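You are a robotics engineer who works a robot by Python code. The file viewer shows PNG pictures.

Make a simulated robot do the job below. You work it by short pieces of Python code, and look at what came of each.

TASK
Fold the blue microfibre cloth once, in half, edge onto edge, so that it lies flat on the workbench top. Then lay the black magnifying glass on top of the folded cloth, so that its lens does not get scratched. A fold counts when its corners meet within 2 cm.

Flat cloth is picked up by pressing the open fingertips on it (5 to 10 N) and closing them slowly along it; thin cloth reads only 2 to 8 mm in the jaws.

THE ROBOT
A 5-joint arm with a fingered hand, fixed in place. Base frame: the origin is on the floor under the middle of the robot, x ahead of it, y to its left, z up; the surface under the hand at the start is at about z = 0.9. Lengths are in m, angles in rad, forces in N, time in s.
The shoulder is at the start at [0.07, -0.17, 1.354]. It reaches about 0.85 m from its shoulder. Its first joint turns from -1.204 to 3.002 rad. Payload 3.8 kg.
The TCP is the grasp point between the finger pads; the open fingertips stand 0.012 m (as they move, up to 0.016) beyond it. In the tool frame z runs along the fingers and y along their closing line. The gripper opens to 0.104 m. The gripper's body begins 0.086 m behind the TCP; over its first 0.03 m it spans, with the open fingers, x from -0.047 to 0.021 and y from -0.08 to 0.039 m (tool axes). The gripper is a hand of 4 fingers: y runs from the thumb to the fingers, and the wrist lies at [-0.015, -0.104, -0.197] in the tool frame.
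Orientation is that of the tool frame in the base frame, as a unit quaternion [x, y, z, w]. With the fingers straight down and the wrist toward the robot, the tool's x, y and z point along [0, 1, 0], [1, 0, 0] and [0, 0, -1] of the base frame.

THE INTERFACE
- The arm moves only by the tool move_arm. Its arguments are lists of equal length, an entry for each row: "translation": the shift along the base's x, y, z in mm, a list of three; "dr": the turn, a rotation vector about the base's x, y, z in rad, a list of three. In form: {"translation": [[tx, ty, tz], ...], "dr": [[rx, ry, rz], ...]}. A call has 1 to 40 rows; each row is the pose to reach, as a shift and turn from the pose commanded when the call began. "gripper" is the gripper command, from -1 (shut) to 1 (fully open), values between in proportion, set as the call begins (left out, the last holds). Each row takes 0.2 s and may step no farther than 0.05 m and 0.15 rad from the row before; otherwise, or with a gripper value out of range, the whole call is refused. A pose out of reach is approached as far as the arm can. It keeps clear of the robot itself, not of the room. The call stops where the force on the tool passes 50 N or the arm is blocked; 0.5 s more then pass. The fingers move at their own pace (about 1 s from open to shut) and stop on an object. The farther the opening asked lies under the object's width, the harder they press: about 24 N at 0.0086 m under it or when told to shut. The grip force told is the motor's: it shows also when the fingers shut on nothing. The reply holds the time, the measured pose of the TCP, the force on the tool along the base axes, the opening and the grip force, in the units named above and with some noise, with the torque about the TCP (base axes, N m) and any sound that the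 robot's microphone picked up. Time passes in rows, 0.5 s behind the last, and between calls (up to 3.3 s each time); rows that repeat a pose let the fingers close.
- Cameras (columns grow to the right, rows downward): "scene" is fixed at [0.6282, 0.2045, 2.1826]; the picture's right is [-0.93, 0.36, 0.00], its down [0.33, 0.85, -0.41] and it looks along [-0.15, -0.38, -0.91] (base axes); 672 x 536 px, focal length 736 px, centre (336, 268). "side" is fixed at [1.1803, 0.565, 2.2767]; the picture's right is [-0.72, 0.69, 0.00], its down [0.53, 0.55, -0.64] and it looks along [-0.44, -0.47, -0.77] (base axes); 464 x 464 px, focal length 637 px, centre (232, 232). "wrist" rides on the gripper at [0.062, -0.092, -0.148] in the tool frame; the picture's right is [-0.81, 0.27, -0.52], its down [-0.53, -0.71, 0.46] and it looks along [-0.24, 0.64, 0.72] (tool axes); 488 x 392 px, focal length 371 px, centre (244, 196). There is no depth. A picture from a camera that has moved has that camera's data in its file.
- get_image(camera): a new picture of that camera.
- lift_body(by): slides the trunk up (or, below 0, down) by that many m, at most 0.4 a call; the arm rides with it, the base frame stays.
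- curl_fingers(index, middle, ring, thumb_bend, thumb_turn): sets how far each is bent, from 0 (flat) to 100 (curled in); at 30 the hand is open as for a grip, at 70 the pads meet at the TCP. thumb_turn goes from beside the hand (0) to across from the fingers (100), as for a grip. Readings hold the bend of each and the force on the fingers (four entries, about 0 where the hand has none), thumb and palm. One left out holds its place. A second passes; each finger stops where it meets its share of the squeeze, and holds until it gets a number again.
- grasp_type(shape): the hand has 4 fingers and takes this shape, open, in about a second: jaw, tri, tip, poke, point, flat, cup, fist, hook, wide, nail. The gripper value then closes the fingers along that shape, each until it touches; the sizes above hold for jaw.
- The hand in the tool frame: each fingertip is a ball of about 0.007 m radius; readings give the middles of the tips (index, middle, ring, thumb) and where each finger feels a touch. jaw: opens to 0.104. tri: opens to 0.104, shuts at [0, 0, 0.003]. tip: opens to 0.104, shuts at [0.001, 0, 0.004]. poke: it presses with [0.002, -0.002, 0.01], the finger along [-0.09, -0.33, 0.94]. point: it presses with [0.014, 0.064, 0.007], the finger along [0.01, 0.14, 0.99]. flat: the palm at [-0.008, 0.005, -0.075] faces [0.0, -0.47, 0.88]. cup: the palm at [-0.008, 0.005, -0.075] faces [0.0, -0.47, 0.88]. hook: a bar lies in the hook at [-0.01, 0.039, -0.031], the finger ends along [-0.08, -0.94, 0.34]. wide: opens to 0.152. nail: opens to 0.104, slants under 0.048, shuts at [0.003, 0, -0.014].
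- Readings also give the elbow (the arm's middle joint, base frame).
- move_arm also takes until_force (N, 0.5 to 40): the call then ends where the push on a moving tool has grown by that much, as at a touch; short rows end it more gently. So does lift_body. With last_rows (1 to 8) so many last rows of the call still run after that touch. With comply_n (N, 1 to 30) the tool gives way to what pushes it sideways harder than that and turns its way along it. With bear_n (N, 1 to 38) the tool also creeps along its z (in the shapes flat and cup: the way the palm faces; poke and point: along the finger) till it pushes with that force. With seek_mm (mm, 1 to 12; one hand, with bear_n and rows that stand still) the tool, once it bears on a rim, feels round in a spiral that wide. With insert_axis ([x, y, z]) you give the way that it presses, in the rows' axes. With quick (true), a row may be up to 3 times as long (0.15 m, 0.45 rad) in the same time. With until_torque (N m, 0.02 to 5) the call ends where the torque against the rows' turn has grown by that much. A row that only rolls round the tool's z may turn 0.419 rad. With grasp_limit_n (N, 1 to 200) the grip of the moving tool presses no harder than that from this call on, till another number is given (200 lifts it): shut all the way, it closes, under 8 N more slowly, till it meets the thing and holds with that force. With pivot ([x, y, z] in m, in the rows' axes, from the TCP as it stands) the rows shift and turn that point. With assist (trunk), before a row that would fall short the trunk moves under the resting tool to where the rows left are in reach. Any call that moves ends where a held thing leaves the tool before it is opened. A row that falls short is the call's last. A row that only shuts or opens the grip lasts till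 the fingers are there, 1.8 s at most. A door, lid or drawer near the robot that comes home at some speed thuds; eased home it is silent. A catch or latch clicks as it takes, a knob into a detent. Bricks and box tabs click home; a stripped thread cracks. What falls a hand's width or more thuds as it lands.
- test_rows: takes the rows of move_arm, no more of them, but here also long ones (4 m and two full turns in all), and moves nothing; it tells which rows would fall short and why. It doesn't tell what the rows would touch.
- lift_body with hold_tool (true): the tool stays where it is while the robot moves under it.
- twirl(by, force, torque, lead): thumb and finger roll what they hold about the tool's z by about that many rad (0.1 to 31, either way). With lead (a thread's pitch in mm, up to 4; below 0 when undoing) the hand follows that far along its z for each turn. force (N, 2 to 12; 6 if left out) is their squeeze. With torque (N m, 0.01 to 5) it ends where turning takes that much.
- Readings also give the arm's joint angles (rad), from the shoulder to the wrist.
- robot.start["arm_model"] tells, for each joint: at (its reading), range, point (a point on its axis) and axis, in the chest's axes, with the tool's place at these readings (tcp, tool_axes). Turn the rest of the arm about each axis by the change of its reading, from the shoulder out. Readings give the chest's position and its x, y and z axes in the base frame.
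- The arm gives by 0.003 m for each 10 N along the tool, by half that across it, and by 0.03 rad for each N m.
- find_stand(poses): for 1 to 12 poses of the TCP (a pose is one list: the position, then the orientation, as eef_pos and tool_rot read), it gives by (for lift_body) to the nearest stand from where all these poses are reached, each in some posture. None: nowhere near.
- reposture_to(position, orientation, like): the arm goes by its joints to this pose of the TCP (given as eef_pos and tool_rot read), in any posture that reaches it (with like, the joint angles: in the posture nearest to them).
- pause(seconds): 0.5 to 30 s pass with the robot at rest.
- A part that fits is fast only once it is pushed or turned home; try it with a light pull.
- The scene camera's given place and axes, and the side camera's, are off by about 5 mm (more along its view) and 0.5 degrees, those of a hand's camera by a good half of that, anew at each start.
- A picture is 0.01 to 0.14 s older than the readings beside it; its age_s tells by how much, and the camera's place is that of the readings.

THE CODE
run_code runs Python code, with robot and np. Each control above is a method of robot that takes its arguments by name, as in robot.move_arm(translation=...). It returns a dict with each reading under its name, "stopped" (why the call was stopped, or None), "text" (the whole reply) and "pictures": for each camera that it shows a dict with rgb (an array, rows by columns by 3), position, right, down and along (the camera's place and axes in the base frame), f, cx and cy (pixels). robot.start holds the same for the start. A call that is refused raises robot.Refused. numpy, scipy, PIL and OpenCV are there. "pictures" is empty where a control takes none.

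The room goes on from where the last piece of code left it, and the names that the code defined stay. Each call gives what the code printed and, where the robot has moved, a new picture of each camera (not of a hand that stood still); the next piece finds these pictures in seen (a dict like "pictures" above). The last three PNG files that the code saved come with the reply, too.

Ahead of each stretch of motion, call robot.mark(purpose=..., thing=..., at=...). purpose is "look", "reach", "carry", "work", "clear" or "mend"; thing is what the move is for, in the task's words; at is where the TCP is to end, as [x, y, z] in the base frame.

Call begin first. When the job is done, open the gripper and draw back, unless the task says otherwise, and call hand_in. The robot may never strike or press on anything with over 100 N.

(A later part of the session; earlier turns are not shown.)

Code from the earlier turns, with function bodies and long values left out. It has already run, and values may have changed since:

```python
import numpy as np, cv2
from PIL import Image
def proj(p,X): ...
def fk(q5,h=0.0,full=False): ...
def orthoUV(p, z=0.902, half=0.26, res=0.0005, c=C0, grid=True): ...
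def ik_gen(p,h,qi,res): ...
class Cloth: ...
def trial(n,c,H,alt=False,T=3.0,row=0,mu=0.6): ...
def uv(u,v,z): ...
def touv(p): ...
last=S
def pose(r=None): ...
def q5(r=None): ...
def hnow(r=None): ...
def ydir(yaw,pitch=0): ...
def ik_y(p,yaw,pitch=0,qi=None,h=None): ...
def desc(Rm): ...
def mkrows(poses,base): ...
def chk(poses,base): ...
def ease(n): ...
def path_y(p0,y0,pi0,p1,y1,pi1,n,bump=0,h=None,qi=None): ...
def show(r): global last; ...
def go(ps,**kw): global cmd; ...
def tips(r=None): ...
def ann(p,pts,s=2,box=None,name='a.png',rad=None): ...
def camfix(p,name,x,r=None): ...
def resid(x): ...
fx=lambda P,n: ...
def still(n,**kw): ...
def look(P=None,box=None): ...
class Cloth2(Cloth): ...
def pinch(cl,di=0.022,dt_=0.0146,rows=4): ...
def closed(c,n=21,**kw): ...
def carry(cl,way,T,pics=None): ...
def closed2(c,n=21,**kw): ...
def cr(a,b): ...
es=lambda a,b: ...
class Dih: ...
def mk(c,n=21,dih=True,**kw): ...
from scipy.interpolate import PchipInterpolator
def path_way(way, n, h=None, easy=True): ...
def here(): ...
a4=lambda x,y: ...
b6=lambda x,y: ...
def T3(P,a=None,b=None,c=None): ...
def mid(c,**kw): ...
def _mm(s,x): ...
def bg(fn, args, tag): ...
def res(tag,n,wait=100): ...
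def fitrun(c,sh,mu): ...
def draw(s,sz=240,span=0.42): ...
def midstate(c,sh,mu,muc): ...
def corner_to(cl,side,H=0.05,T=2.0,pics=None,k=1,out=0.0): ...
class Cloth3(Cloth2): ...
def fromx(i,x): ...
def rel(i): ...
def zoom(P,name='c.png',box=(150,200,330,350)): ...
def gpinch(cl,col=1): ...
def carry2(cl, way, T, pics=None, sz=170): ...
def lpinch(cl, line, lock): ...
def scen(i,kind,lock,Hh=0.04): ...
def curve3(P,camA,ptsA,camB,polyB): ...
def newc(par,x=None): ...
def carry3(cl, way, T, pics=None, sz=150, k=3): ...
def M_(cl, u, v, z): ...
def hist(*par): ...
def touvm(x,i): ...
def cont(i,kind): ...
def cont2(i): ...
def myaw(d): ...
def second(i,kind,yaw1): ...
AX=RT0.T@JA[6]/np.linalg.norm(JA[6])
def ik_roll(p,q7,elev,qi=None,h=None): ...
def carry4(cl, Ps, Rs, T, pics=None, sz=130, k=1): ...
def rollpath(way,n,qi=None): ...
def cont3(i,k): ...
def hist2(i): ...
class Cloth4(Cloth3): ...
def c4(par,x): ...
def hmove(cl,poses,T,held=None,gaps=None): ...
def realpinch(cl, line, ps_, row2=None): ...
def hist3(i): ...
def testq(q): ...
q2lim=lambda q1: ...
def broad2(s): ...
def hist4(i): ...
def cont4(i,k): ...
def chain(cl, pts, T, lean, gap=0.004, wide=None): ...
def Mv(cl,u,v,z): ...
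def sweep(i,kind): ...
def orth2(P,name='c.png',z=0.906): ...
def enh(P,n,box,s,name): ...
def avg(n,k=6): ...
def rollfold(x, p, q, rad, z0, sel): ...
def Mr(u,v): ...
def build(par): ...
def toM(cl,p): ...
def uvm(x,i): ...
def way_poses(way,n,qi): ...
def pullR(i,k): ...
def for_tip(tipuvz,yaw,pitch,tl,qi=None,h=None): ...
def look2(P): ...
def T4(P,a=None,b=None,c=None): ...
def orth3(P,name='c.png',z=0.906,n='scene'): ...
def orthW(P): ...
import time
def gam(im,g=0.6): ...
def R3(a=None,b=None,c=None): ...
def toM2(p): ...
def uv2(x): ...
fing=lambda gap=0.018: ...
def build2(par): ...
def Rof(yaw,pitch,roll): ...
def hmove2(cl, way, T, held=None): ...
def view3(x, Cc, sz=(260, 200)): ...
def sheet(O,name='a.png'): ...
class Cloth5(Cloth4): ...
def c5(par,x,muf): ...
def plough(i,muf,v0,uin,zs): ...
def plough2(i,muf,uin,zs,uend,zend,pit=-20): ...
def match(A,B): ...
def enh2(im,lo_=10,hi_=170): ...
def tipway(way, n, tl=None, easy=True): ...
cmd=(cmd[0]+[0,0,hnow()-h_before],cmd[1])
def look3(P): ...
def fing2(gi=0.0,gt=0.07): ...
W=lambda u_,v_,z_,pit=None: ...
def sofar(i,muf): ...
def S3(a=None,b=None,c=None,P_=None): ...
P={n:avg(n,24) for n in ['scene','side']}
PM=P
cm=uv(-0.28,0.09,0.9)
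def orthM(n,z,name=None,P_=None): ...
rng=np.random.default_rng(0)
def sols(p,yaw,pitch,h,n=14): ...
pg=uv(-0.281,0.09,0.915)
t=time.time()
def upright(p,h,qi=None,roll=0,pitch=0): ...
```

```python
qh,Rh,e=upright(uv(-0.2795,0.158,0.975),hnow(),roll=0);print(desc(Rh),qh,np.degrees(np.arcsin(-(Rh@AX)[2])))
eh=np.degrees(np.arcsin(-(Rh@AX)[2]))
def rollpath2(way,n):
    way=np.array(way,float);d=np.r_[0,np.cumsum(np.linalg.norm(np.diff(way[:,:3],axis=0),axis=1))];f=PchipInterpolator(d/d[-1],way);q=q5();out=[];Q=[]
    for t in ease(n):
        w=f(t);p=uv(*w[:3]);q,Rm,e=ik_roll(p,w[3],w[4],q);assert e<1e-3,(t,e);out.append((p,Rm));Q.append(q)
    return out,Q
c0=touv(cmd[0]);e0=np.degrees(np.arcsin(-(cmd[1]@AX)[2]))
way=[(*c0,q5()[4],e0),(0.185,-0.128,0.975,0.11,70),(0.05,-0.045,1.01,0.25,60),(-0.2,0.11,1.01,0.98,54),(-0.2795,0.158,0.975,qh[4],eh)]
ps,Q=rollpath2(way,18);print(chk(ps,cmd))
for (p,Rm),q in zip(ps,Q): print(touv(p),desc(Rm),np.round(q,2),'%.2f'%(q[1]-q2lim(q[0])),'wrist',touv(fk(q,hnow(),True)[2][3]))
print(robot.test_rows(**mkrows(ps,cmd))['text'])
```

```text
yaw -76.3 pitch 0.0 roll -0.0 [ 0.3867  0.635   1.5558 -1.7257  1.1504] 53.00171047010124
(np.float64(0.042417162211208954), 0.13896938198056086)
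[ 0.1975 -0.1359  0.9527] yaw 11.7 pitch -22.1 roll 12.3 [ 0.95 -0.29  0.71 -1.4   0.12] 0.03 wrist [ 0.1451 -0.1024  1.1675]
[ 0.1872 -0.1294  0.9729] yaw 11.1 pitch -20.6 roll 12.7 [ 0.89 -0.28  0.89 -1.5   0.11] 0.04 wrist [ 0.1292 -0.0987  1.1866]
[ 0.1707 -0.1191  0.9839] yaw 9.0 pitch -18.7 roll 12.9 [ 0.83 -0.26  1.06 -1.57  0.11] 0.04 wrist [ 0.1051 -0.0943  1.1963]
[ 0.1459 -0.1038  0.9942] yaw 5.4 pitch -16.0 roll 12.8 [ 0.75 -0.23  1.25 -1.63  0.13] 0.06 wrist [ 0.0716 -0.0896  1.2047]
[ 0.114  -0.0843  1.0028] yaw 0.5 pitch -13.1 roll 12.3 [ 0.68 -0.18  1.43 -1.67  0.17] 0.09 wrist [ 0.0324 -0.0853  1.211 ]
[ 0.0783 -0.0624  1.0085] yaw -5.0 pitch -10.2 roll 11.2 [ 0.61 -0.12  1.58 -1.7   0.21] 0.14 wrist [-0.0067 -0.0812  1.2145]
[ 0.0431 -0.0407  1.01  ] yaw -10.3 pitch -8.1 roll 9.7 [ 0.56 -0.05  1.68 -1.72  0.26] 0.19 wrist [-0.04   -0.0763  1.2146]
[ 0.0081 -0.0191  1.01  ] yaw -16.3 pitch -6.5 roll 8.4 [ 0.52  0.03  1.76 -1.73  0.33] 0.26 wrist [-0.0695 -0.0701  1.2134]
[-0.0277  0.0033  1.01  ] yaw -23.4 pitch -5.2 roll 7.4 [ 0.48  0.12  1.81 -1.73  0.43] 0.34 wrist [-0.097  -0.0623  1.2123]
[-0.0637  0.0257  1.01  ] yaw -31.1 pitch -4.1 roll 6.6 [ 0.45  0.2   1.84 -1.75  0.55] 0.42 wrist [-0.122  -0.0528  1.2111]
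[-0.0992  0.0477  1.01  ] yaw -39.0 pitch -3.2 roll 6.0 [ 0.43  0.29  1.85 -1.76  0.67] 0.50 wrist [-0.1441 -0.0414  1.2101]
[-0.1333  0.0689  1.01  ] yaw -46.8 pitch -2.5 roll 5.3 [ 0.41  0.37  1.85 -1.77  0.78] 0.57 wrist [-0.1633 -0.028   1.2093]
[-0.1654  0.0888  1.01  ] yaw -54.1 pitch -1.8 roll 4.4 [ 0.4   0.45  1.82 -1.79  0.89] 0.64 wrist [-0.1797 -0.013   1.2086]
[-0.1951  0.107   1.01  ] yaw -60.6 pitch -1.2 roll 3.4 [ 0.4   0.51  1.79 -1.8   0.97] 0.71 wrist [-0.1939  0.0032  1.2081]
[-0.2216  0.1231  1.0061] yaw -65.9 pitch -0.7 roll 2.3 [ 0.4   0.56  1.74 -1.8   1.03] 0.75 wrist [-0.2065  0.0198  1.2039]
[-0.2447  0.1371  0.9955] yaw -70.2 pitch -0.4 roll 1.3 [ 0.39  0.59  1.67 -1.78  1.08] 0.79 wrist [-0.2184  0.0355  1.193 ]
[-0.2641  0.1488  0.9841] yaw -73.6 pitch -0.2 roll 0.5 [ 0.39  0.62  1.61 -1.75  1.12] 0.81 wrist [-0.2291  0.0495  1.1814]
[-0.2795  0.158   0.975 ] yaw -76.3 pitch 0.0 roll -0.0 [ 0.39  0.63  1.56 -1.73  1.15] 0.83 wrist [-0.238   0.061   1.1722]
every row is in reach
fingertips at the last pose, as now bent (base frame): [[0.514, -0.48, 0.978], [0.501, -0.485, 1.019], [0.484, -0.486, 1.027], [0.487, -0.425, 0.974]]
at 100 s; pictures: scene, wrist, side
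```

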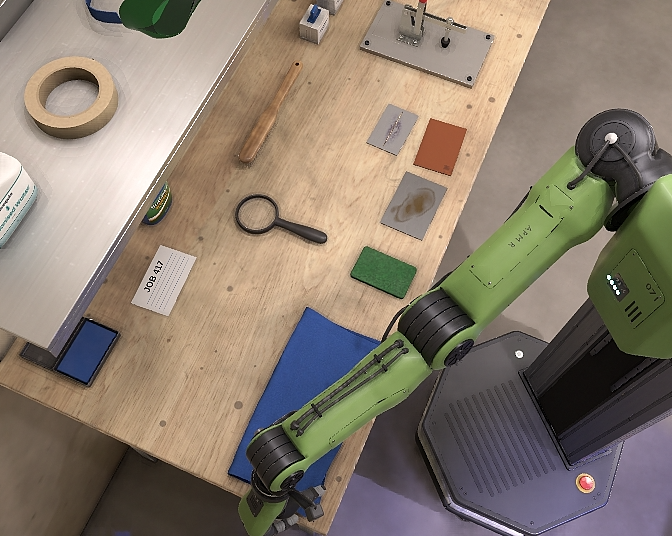

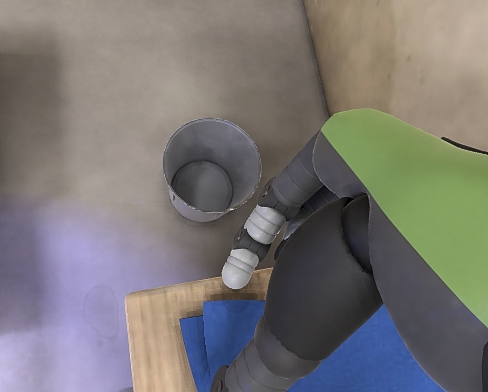

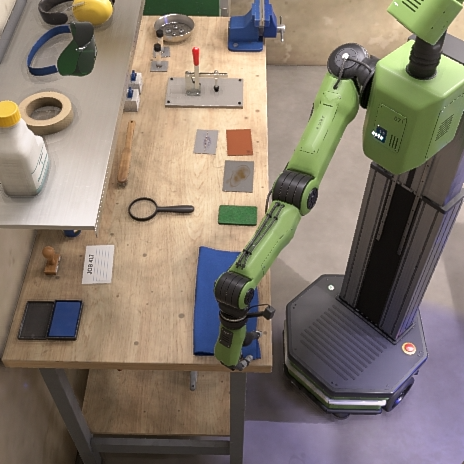

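```python
robot.mark(purpose='reach',thing='black magnifying glass',at=uv(-0.2795,0.158,0.912).tolist())
go(ps,gripper=1,grasp_limit_n=15)
show(robot.grasp_type(shape='tri'));print(last['fingertips'],touv(cmd[0]))
P={n:avg(n,14) for n in ['scene','side','wrist']};P30=P
orth3(P,'a.png',0.906,'scene');orth3(P,'b.png',0.906,'side');ann(fx(P,'wrist'),[uv(-0.2795,0.158,0.909)],2,None,'c.png')
```

```text
t 104.0 stop None uvz [-0.2786  0.1566  0.9713] yaw -76.4 pitch 0.2 roll 0.4 F [-0.7, 1.0, 0.0] T [0.0, -0.01, 0.0] w 0.104 ff 0.1 [0.1, 0.1, 0.0, 0.0, 0.1, 0.0] bend [30.0, 93.0, 95.0, 33.0, 97.0]
  tips uvz [[-0.3094, 0.2073, 0.9691], [-0.2843, 0.1477, 1.0183], [-0.2963, 0.1369, 1.027], [-0.2481, 0.1067, 0.9691]]
t 104.9 stop None uvz [-0.279   0.1567  0.9711] yaw -76.4 pitch 0.2 roll 0.4 F [-0.5, 0.6, 0.7] T [0.02, 0.03, 0.0] w 0.101 ff 0.0 [0.0, 0.0, 0.0, 0.0, 0.0, 0.0] bend [32.0, 34.0, 95.0, 30.0, 97.0]
  tips uvz [[-0.3005, 0.2092, 0.9684], [-0.3139, 0.1979, 0.9674], [-0.2967, 0.137, 1.0268], [-0.2485, 0.1069, 0.9689]]
[[0.0091, 0.056, 0.0029], [-0.0083, 0.0534, 0.0038], [-0.0249, -0.0074, -0.0559], [0.0, -0.0584, 0.002]] [-0.2795  0.158   0.975 ]
at 105 s; pictures: scene, wrist, side, a.png, b.png, c.png
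```

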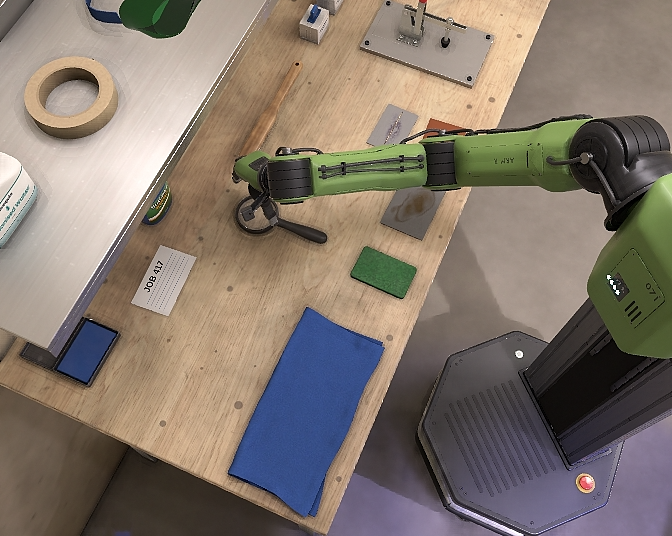

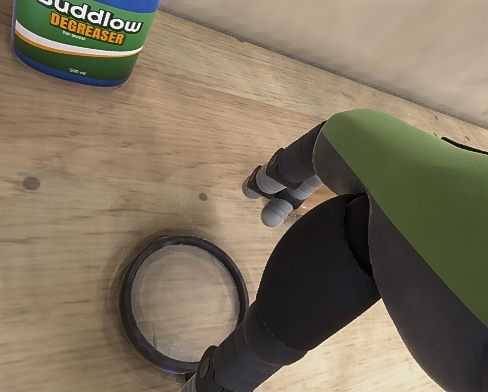

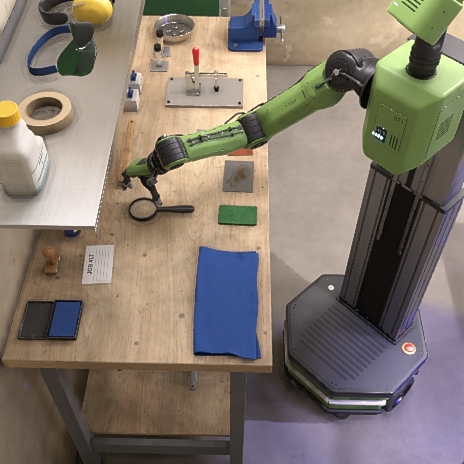

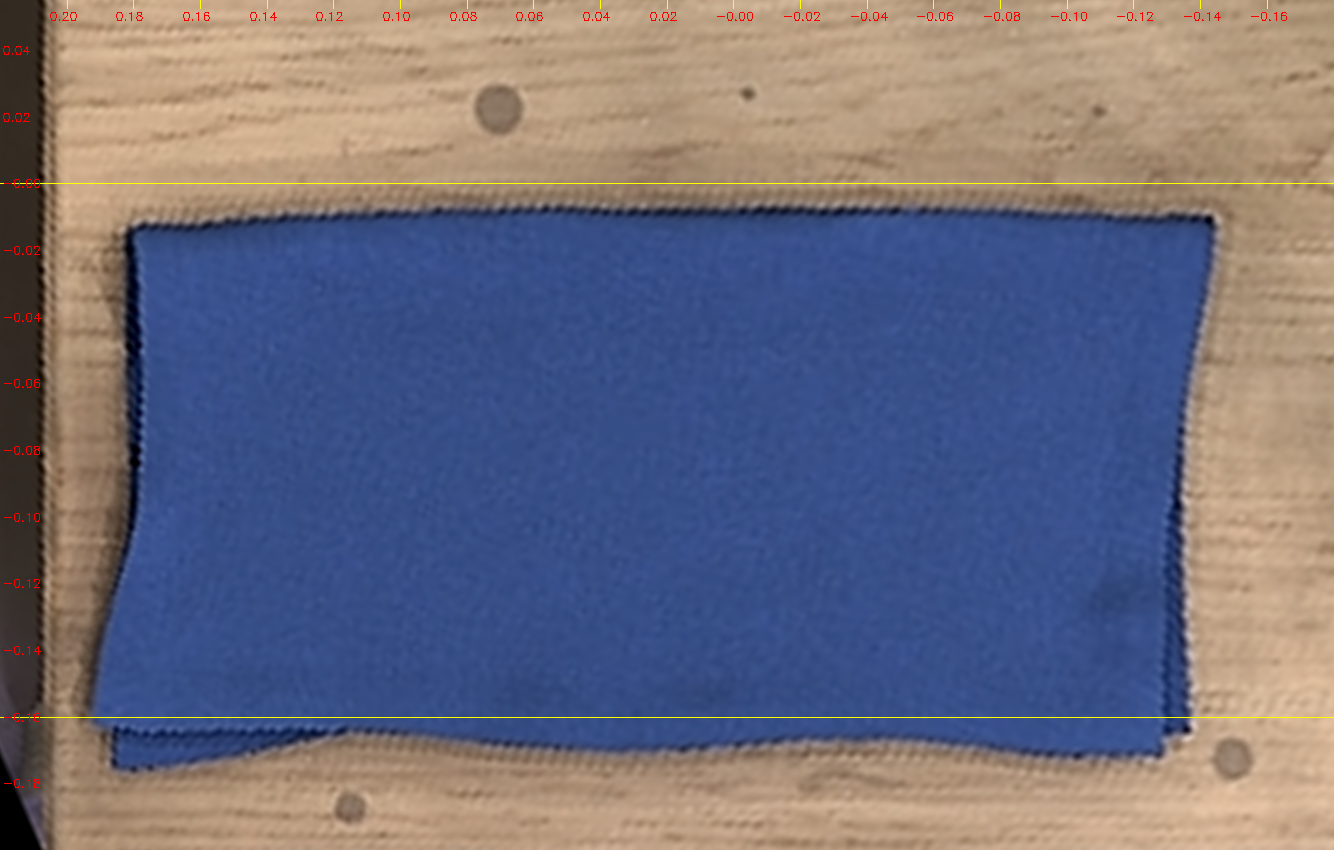

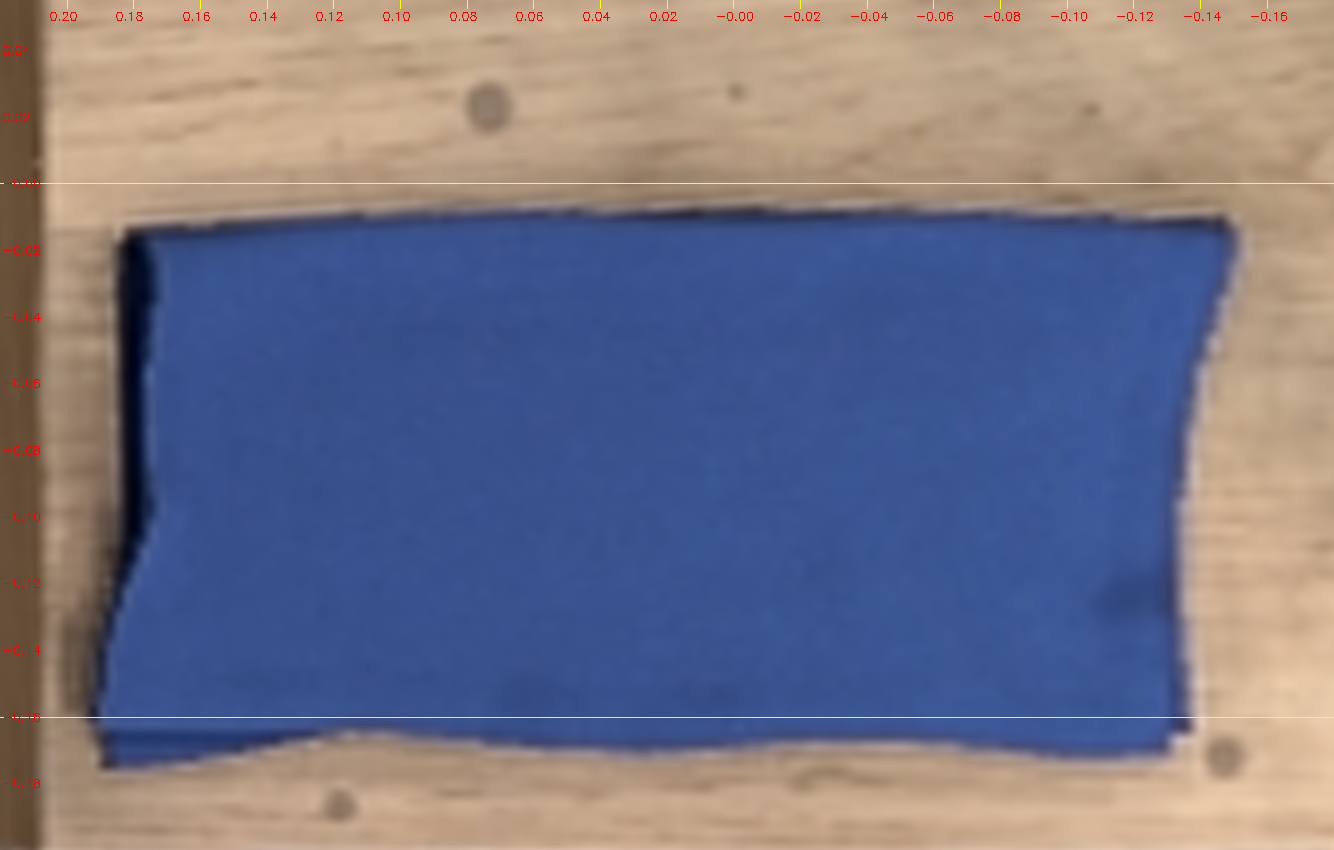

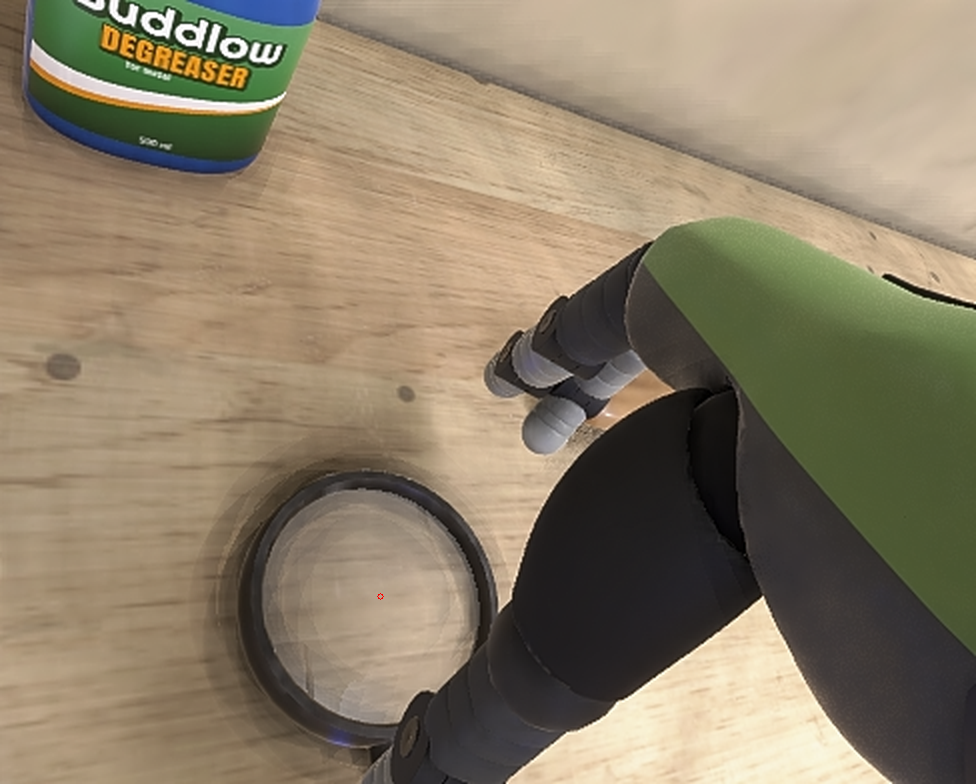

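```python
pw=fx(P,'wrist')
Image.fromarray(gam(ann(pw,[],7,(110,225,260,385),None),0.5)).save('a.png')
def ringfit(pc,c0,z,r0=0.040,angs=None):
    g=np.asarray(pc['rgb'],float).mean(2);from scipy.ndimage import map_coordinates
    o=[];rs=np.arange(0.028,0.054,0.0002)
    for a in np.radians(angs):
        X=np.array([uv(c0[0]+r*np.cos(a),c0[1]+r*np.sin(a),z) for r in rs]);px=np.array([proj(pc,x) for x in X])-0.5
        s=map_coordinates(g,[px[:,1],px[:,0]],order=1);k=s.argmin();hi_=min(s[:10].mean(),s[-10:].mean());th=(hi_+s[k])/2
        i=k
        while i>0 and s[i]<th:i-=1
        j=k
        while j<len(s)-1 and s[j]<th:j+=1
        o.append((a,rs[i],rs[j]))
    o=np.array(o);A=np.c_[np.cos(o[:,0]),np.sin(o[:,0]),np.ones(len(o))];x=np.linalg.lstsq(A,(o[:,1]+o[:,2])/2,rcond=None)[0]
    return np.round([c0[0]+x[0],c0[1]+x[1],x[2]],4),np.round(o[:,2]-o[:,1],4)
for z in [0.905,0.908,0.911]:
    print(z,'wrist',ringfit(pw,(-0.278,0.155),z,angs=np.arange(-50,171,20))[0],'scene',ringfit(fx(PM,'scene'),(-0.2795,0.158),z,angs=np.arange(-60,241,20))[0],'side',ringfit(fx(PM,'side'),(-0.2795,0.158),z,angs=np.arange(-60,241,20))[0])
print(ringfit(pw,(-0.278,0.155),0.908,angs=np.arange(-50,171,20))[1],touv(pw['position']))
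ann(pw,list(tips()[[0,1]]),6,(220,150,330,240),'b.png')
```

```text
0.905 wrist [-0.2799  0.1584  0.0405] scene [-0.2816  0.1594  0.0396] side [-0.2837  0.159   0.04  ]
0.908 wrist [-0.278   0.1584  0.0395] scene [-0.2802  0.1585  0.0397] side [-0.2811  0.1583  0.04  ]
0.911 wrist [-0.2765  0.1578  0.0389] scene [-0.279   0.1575  0.0395] side [-0.2785  0.1578  0.04  ]
[0.0098 0.012  0.0096 0.0108 0.0088 0.0104 0.0098 0.0064 0.008  0.0086 0.0094 0.0074] [-0.179   0.1103  1.1217]
at 105 s; pictures: a.png, b.png
```

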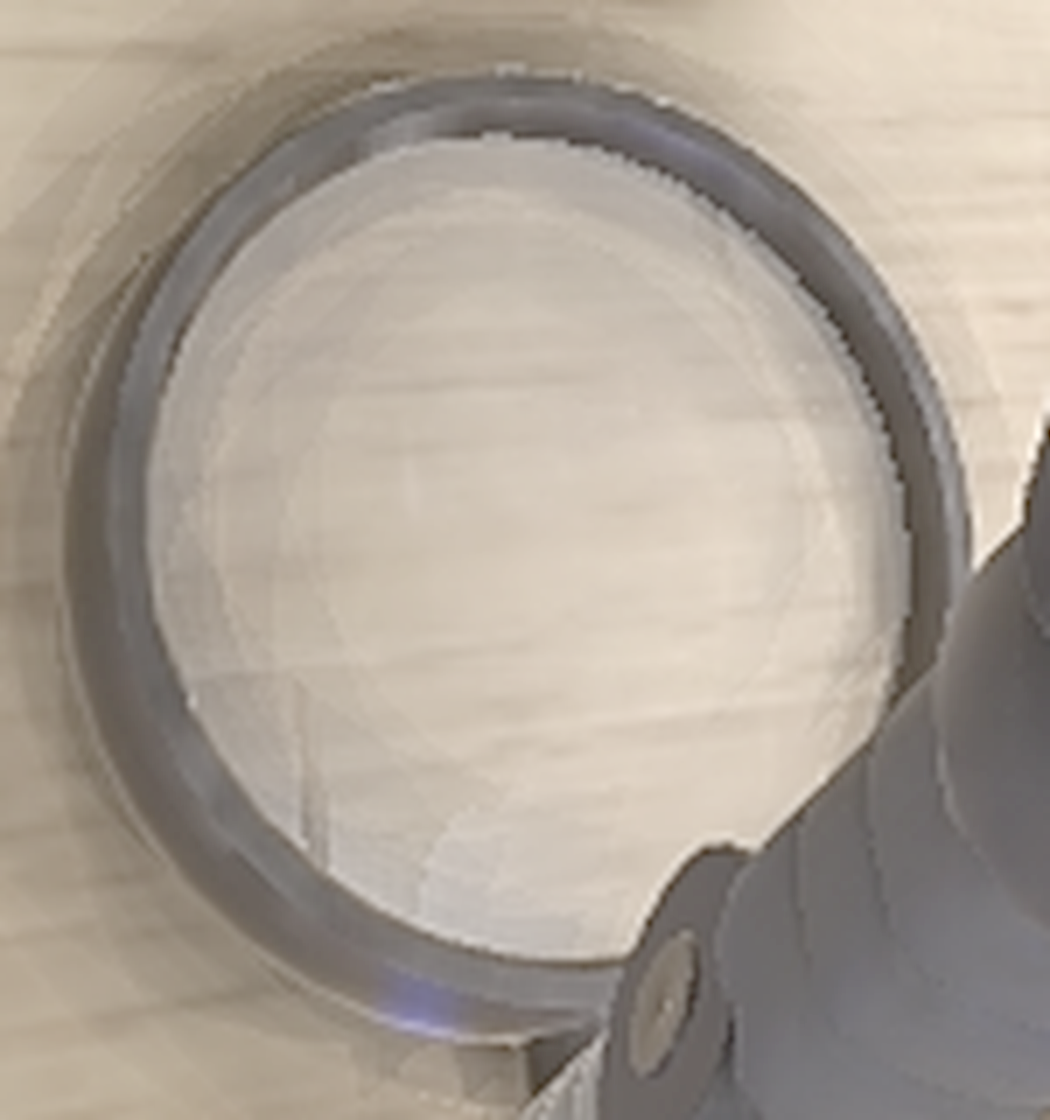

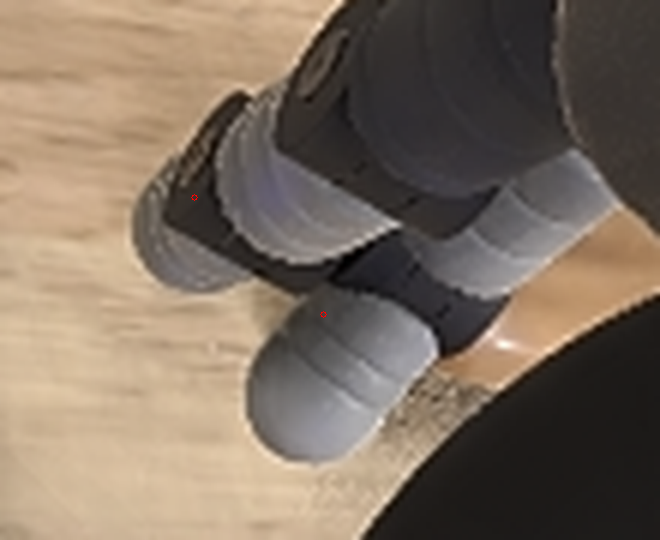

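```python
h_before=hnow()
show(robot.lift_body(by=-0.041));cmd=(cmd[0]+[0,0,hnow()-h_before],cmd[1]);print(last['fingertips'],hnow())
P={n:avg(n,10) for n in ['scene','side','wrist']};pw=fx(P,'wrist')
ann(pw,list(tips()[[0,1,3]])+[uv(-0.279+0.043*np.cos(a),0.158+0.043*np.sin(a),0.909) for a in np.arange(0,6.28,0.3)],2,None,'c.png')
ann(fx(P,'side'),list(tips()[[0,1,3]]),12,(115,160,205,228),'b.png')
ann(fx(P,'scene'),list(tips()[[0,1,3]]),9,(220,165,335,250),'a.png')
```

```text
t 106.0 stop None uvz [-0.279   0.155   0.9317] yaw -76.4 pitch 0.2 roll 0.4 F [-1.1, 0.4, 0.2] T [0.03, 0.01, 0.03] w 0.103 ff 0.0 [0.0, 0.1, 0.0, 0.0, 0.0, 0.0] bend [33.0, 30.0, 95.0, 33.0, 97.0]
  tips uvz [[-0.3003, 0.2063, 0.9278], [-0.318, 0.2013, 0.9277], [-0.2967, 0.1353, 0.9874], [-0.2485, 0.1052, 0.9295]]
[[0.0086, 0.0549, 0.0041], [-0.0091, 0.0598, 0.0041], [-0.0249, -0.0074, -0.0559], [0.0, -0.0584, 0.002]] -0.06019999999999981
at 106 s; pictures: scene, wrist, side, c.png, b.png, a.png
```

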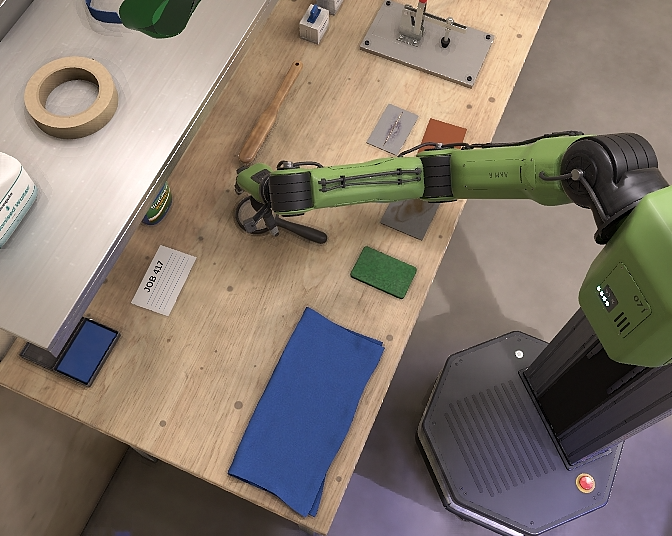

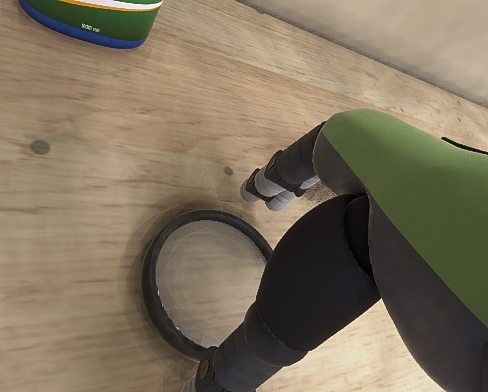

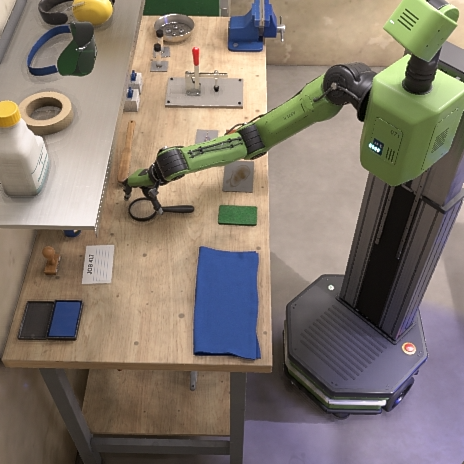

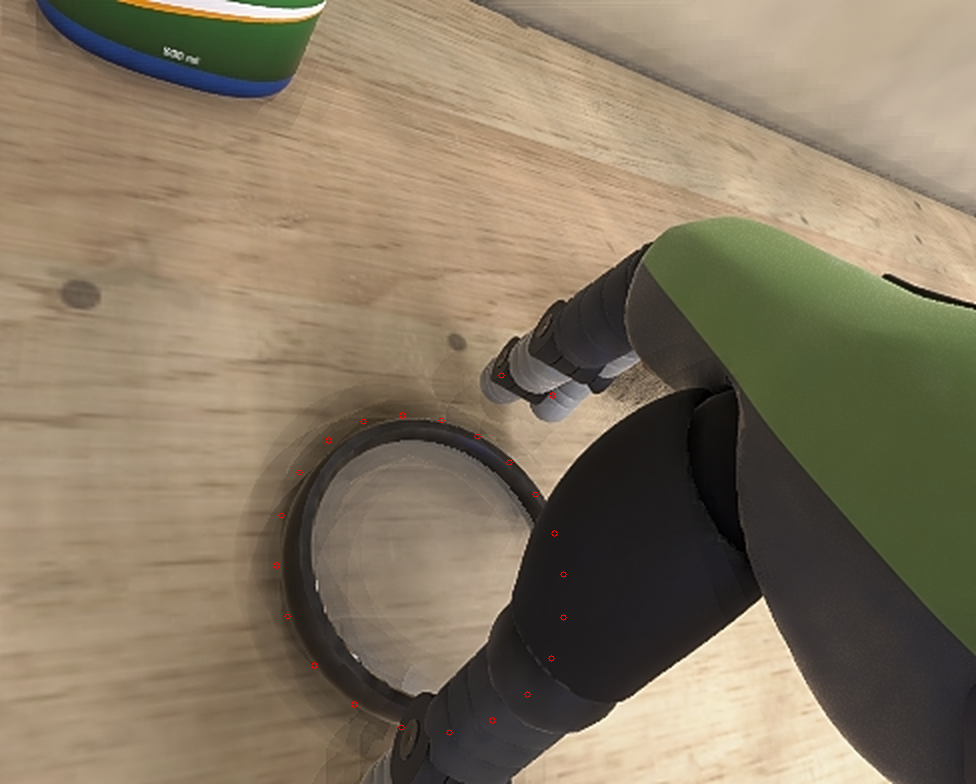

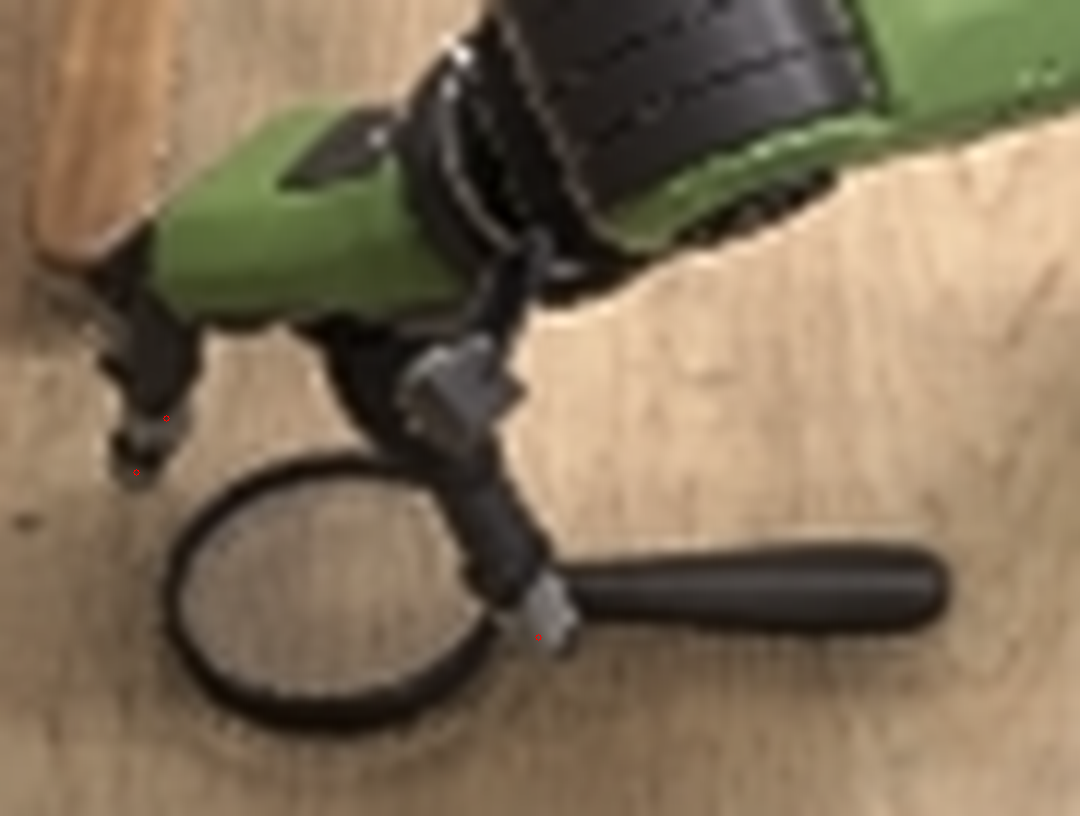

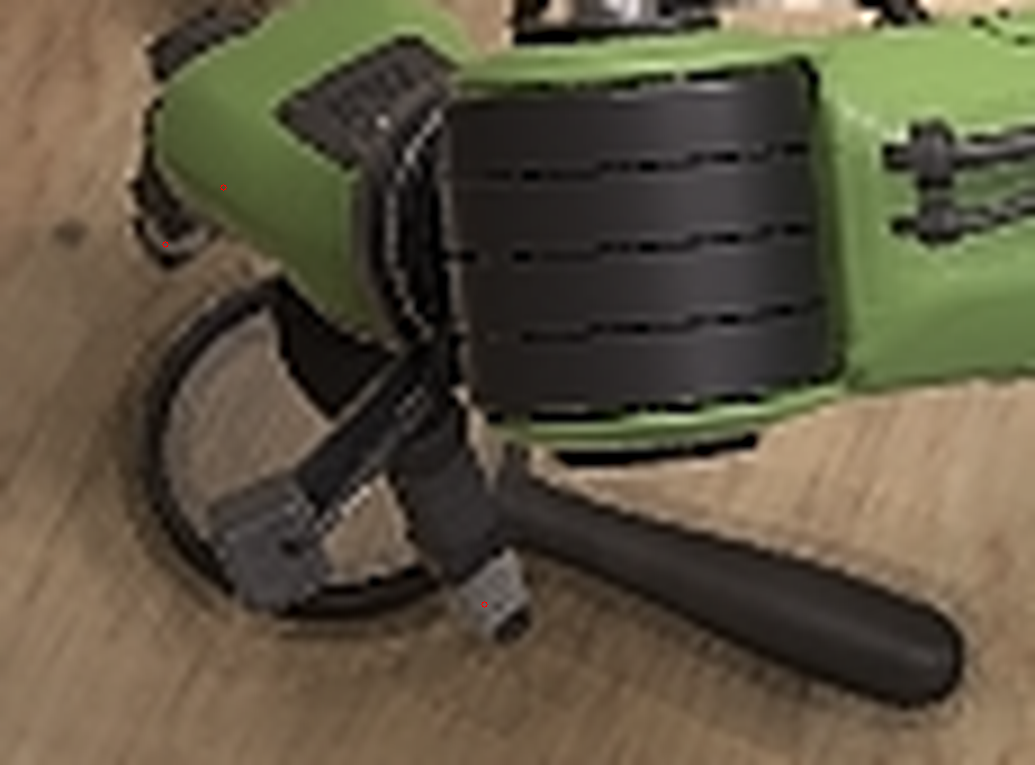

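```python
off=cmd[0]-pose()[0];print(touv(cmd[0])-touv(pose()[0]))
ps=[]
for z,a in [(0.925,0.5),(0.920,1),(0.916,1),(0.9135,1),(0.9115,1),(0.9095,1)]:
    p=uv(-0.279,0.155+0.003*a,z);q,Rm,e=upright(p,hnow(),q5(),roll=-0.5);ps.append((p+off,Rm))
print(desc(Rm),chk(ps,cmd),robot.test_rows(**mkrows(ps,cmd))['text'])
go(ps,until_force=2.5);print(last['fingertips'],[l for l in last['text'].split('\n') if 'touch' in l])
P={n:avg(n,10) for n in ['scene','side','wrist']};pw=fx(P,'wrist')
Image.fromarray(gam(ann(pw,list(tips()[[0,1,3]]),4,(110,150,350,392),None))).save('c.png')
ann(fx(P,'side'),list(tips()[[0,1,3]]),12,(115,160,205,228),'b.png')
ann(fx(P,'scene'),list(tips()[[0,1,3]]),9,(220,165,335,250),'a.png')
```

```text
[-0.0005  0.003   0.004 ]
yaw -73.0 pitch 0.0 roll -0.5 (np.float64(0.006866380249982198), 0.032369980332111886) every row is in reach
fingertips at the last pose, as now bent (base frame): [[0.537, -0.539, 0.905], [0.521, -0.549, 0.905], [0.487, -0.491, 0.964], [0.495, -0.434, 0.907]]
t 108.0 stop stopped in row 6: the force on the tool changed by as much as was asked; the commanded pose now lies on the row's line, as far along as the tool got uvz [-0.2797  0.159   0.9118] yaw -73.4 pitch 0.1 roll -0.2 F [-1.1, -0.1, 1.1] T [0.01, 0.0, 0.03] w 0.103 ff 0.1 [0.0, 0.1, 0.0, 0.0, 0.1, 0.0] bend [33.0, 30.0, 95.0, 33.0, 97.0]
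  tips uvz [[-0.2983, 0.2113, 0.9077], [-0.3162, 0.2072, 0.9078], [-0.2979, 0.1406, 0.9678], [-0.2519, 0.1076, 0.9097]]
[[0.0086, 0.0549, 0.0041], [-0.0091, 0.0598, 0.0041], [-0.0249, -0.0074, -0.0559], [0.0, -0.0584, 0.002]] []
at 108 s; pictures: scene, wrist, side, c.png, b.png, a.png
```

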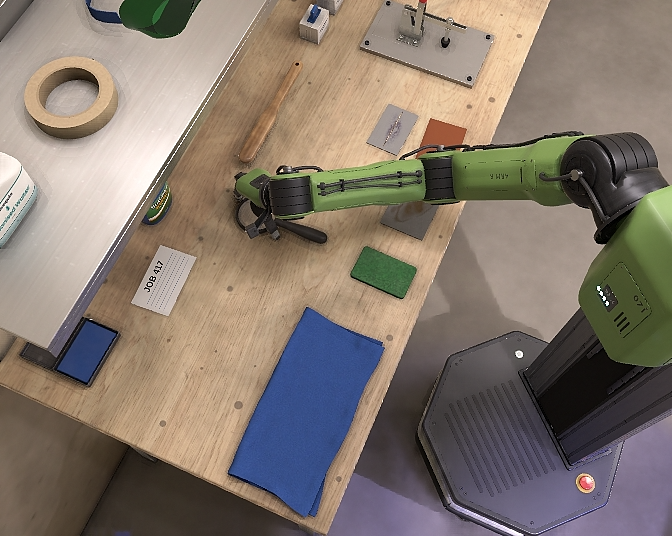

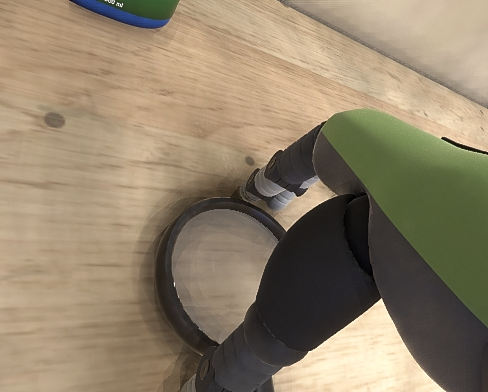

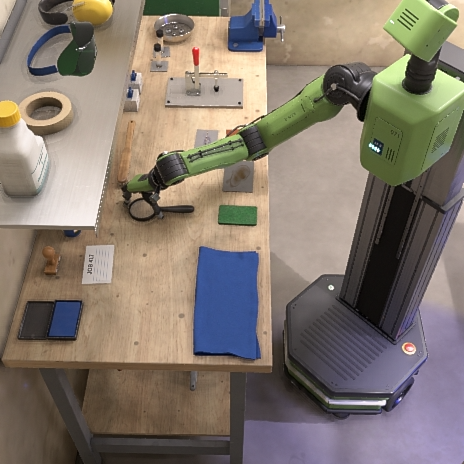

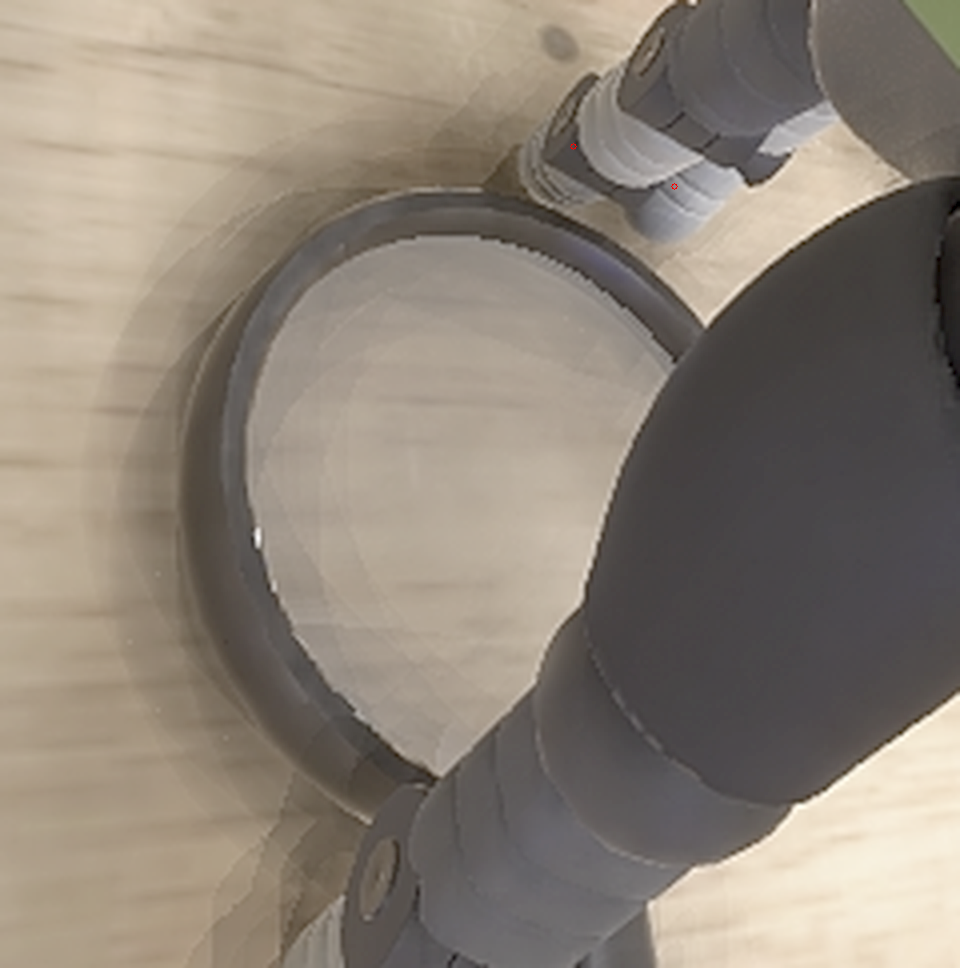

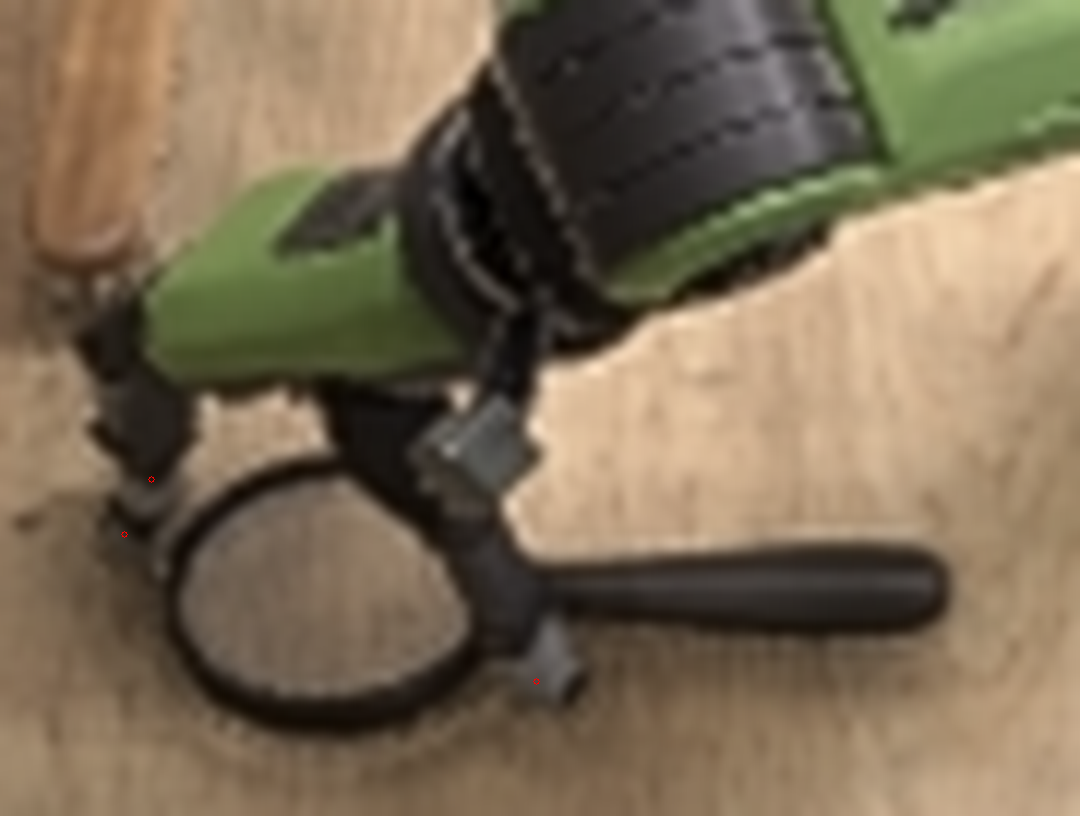

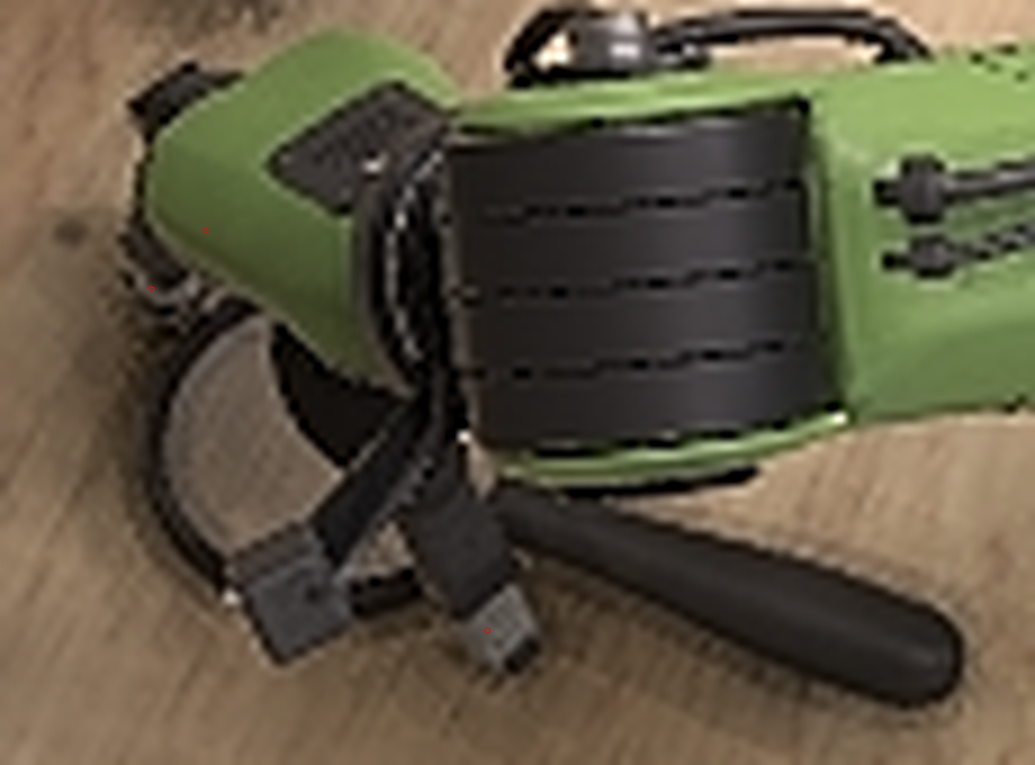

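```python
ps=[(cmd[0]+[0,0,0.0004],cmd[1])]*5
go(ps,gripper=0.40,grasp_limit_n=15);print(last['text'])
P={n:avg(n,10) for n in ['scene','side','wrist']};pw=fx(P,'wrist')
Image.fromarray(gam(ann(pw,list(tips()[[0,1,3]]),4,(110,150,350,392),None))).save('c.png')
ann(fx(P,'side'),list(tips()[[0,1,3]]),12,(115,160,205,228),'b.png')
ann(fx(P,'scene'),list(tips()[[0,1,3]]),9,(220,165,335,250),'a.png')
```

```text
t 109.8 stop None uvz [-0.2799  0.1592  0.9121] yaw -73.4 pitch 0.1 roll -0.2 F [1.1, 0.0, 1.5] T [-0.02, 0.04, 0.04] w 0.0854 ff 15.3 [5.9, 7.2, 0.0, 0.0, 11.6, 0.0] bend [38.0, 39.0, 100.0, 37.0, 99.0]
  tips uvz [[-0.2947, 0.2061, 0.9067], [-0.3108, 0.1976, 0.9083], [-0.2991, 0.1424, 0.9771], [-0.2585, 0.1193, 0.908]]
time_s: 109.8
eef_pos: [0.5127, -0.4905, 0.9121]
tool_rot: [0.99, 0.144, -0.002, 0.001]
force: [1.1, 0.0, 1.5]
mean force: [0.01, 0.14, 0.78]
torque: [-0.02, 0.04, 0.04]
grip_width: 0.0854
finger_force: 15.3
shape: tri
bend: [38.0, 39.0, 100.0, 37.0, 99.0]
finger forces: [5.9, 7.2, 0.0, 0.0, 11.6, 0.0]
fingertips: [[0.0093, 0.0483, 0.0054], [-0.0089, 0.0484, 0.0039], [-0.0252, -0.0056, -0.0649], [-0.0002, -0.0453, 0.004]]
touch: [[0.0068, 0.0433, 0.0016], [-0.0091, 0.0441, 0.0056], -, [-0.001, -0.04, 0.0042]]
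joint angles: [0.353, 0.623, 0.0, 1.522, 0.0, -1.641, 1.129]
elbow: [0.193, -0.3677, 1.0445]
joints allow a turn about the tool's z of: [0.0, 0.0]
trunk travel left (down, up): [-0.746, 0.194]
chest position: [0.0, 0.0004, 1.2934]
chest axes: [[1.0, 0.0, 0.0], [0.0, 1.0, 0.0001], [0.0, -0.0001, 1.0]]
at 110 s; pictures: scene, wrist, side, c.png, b.png, a.png
```

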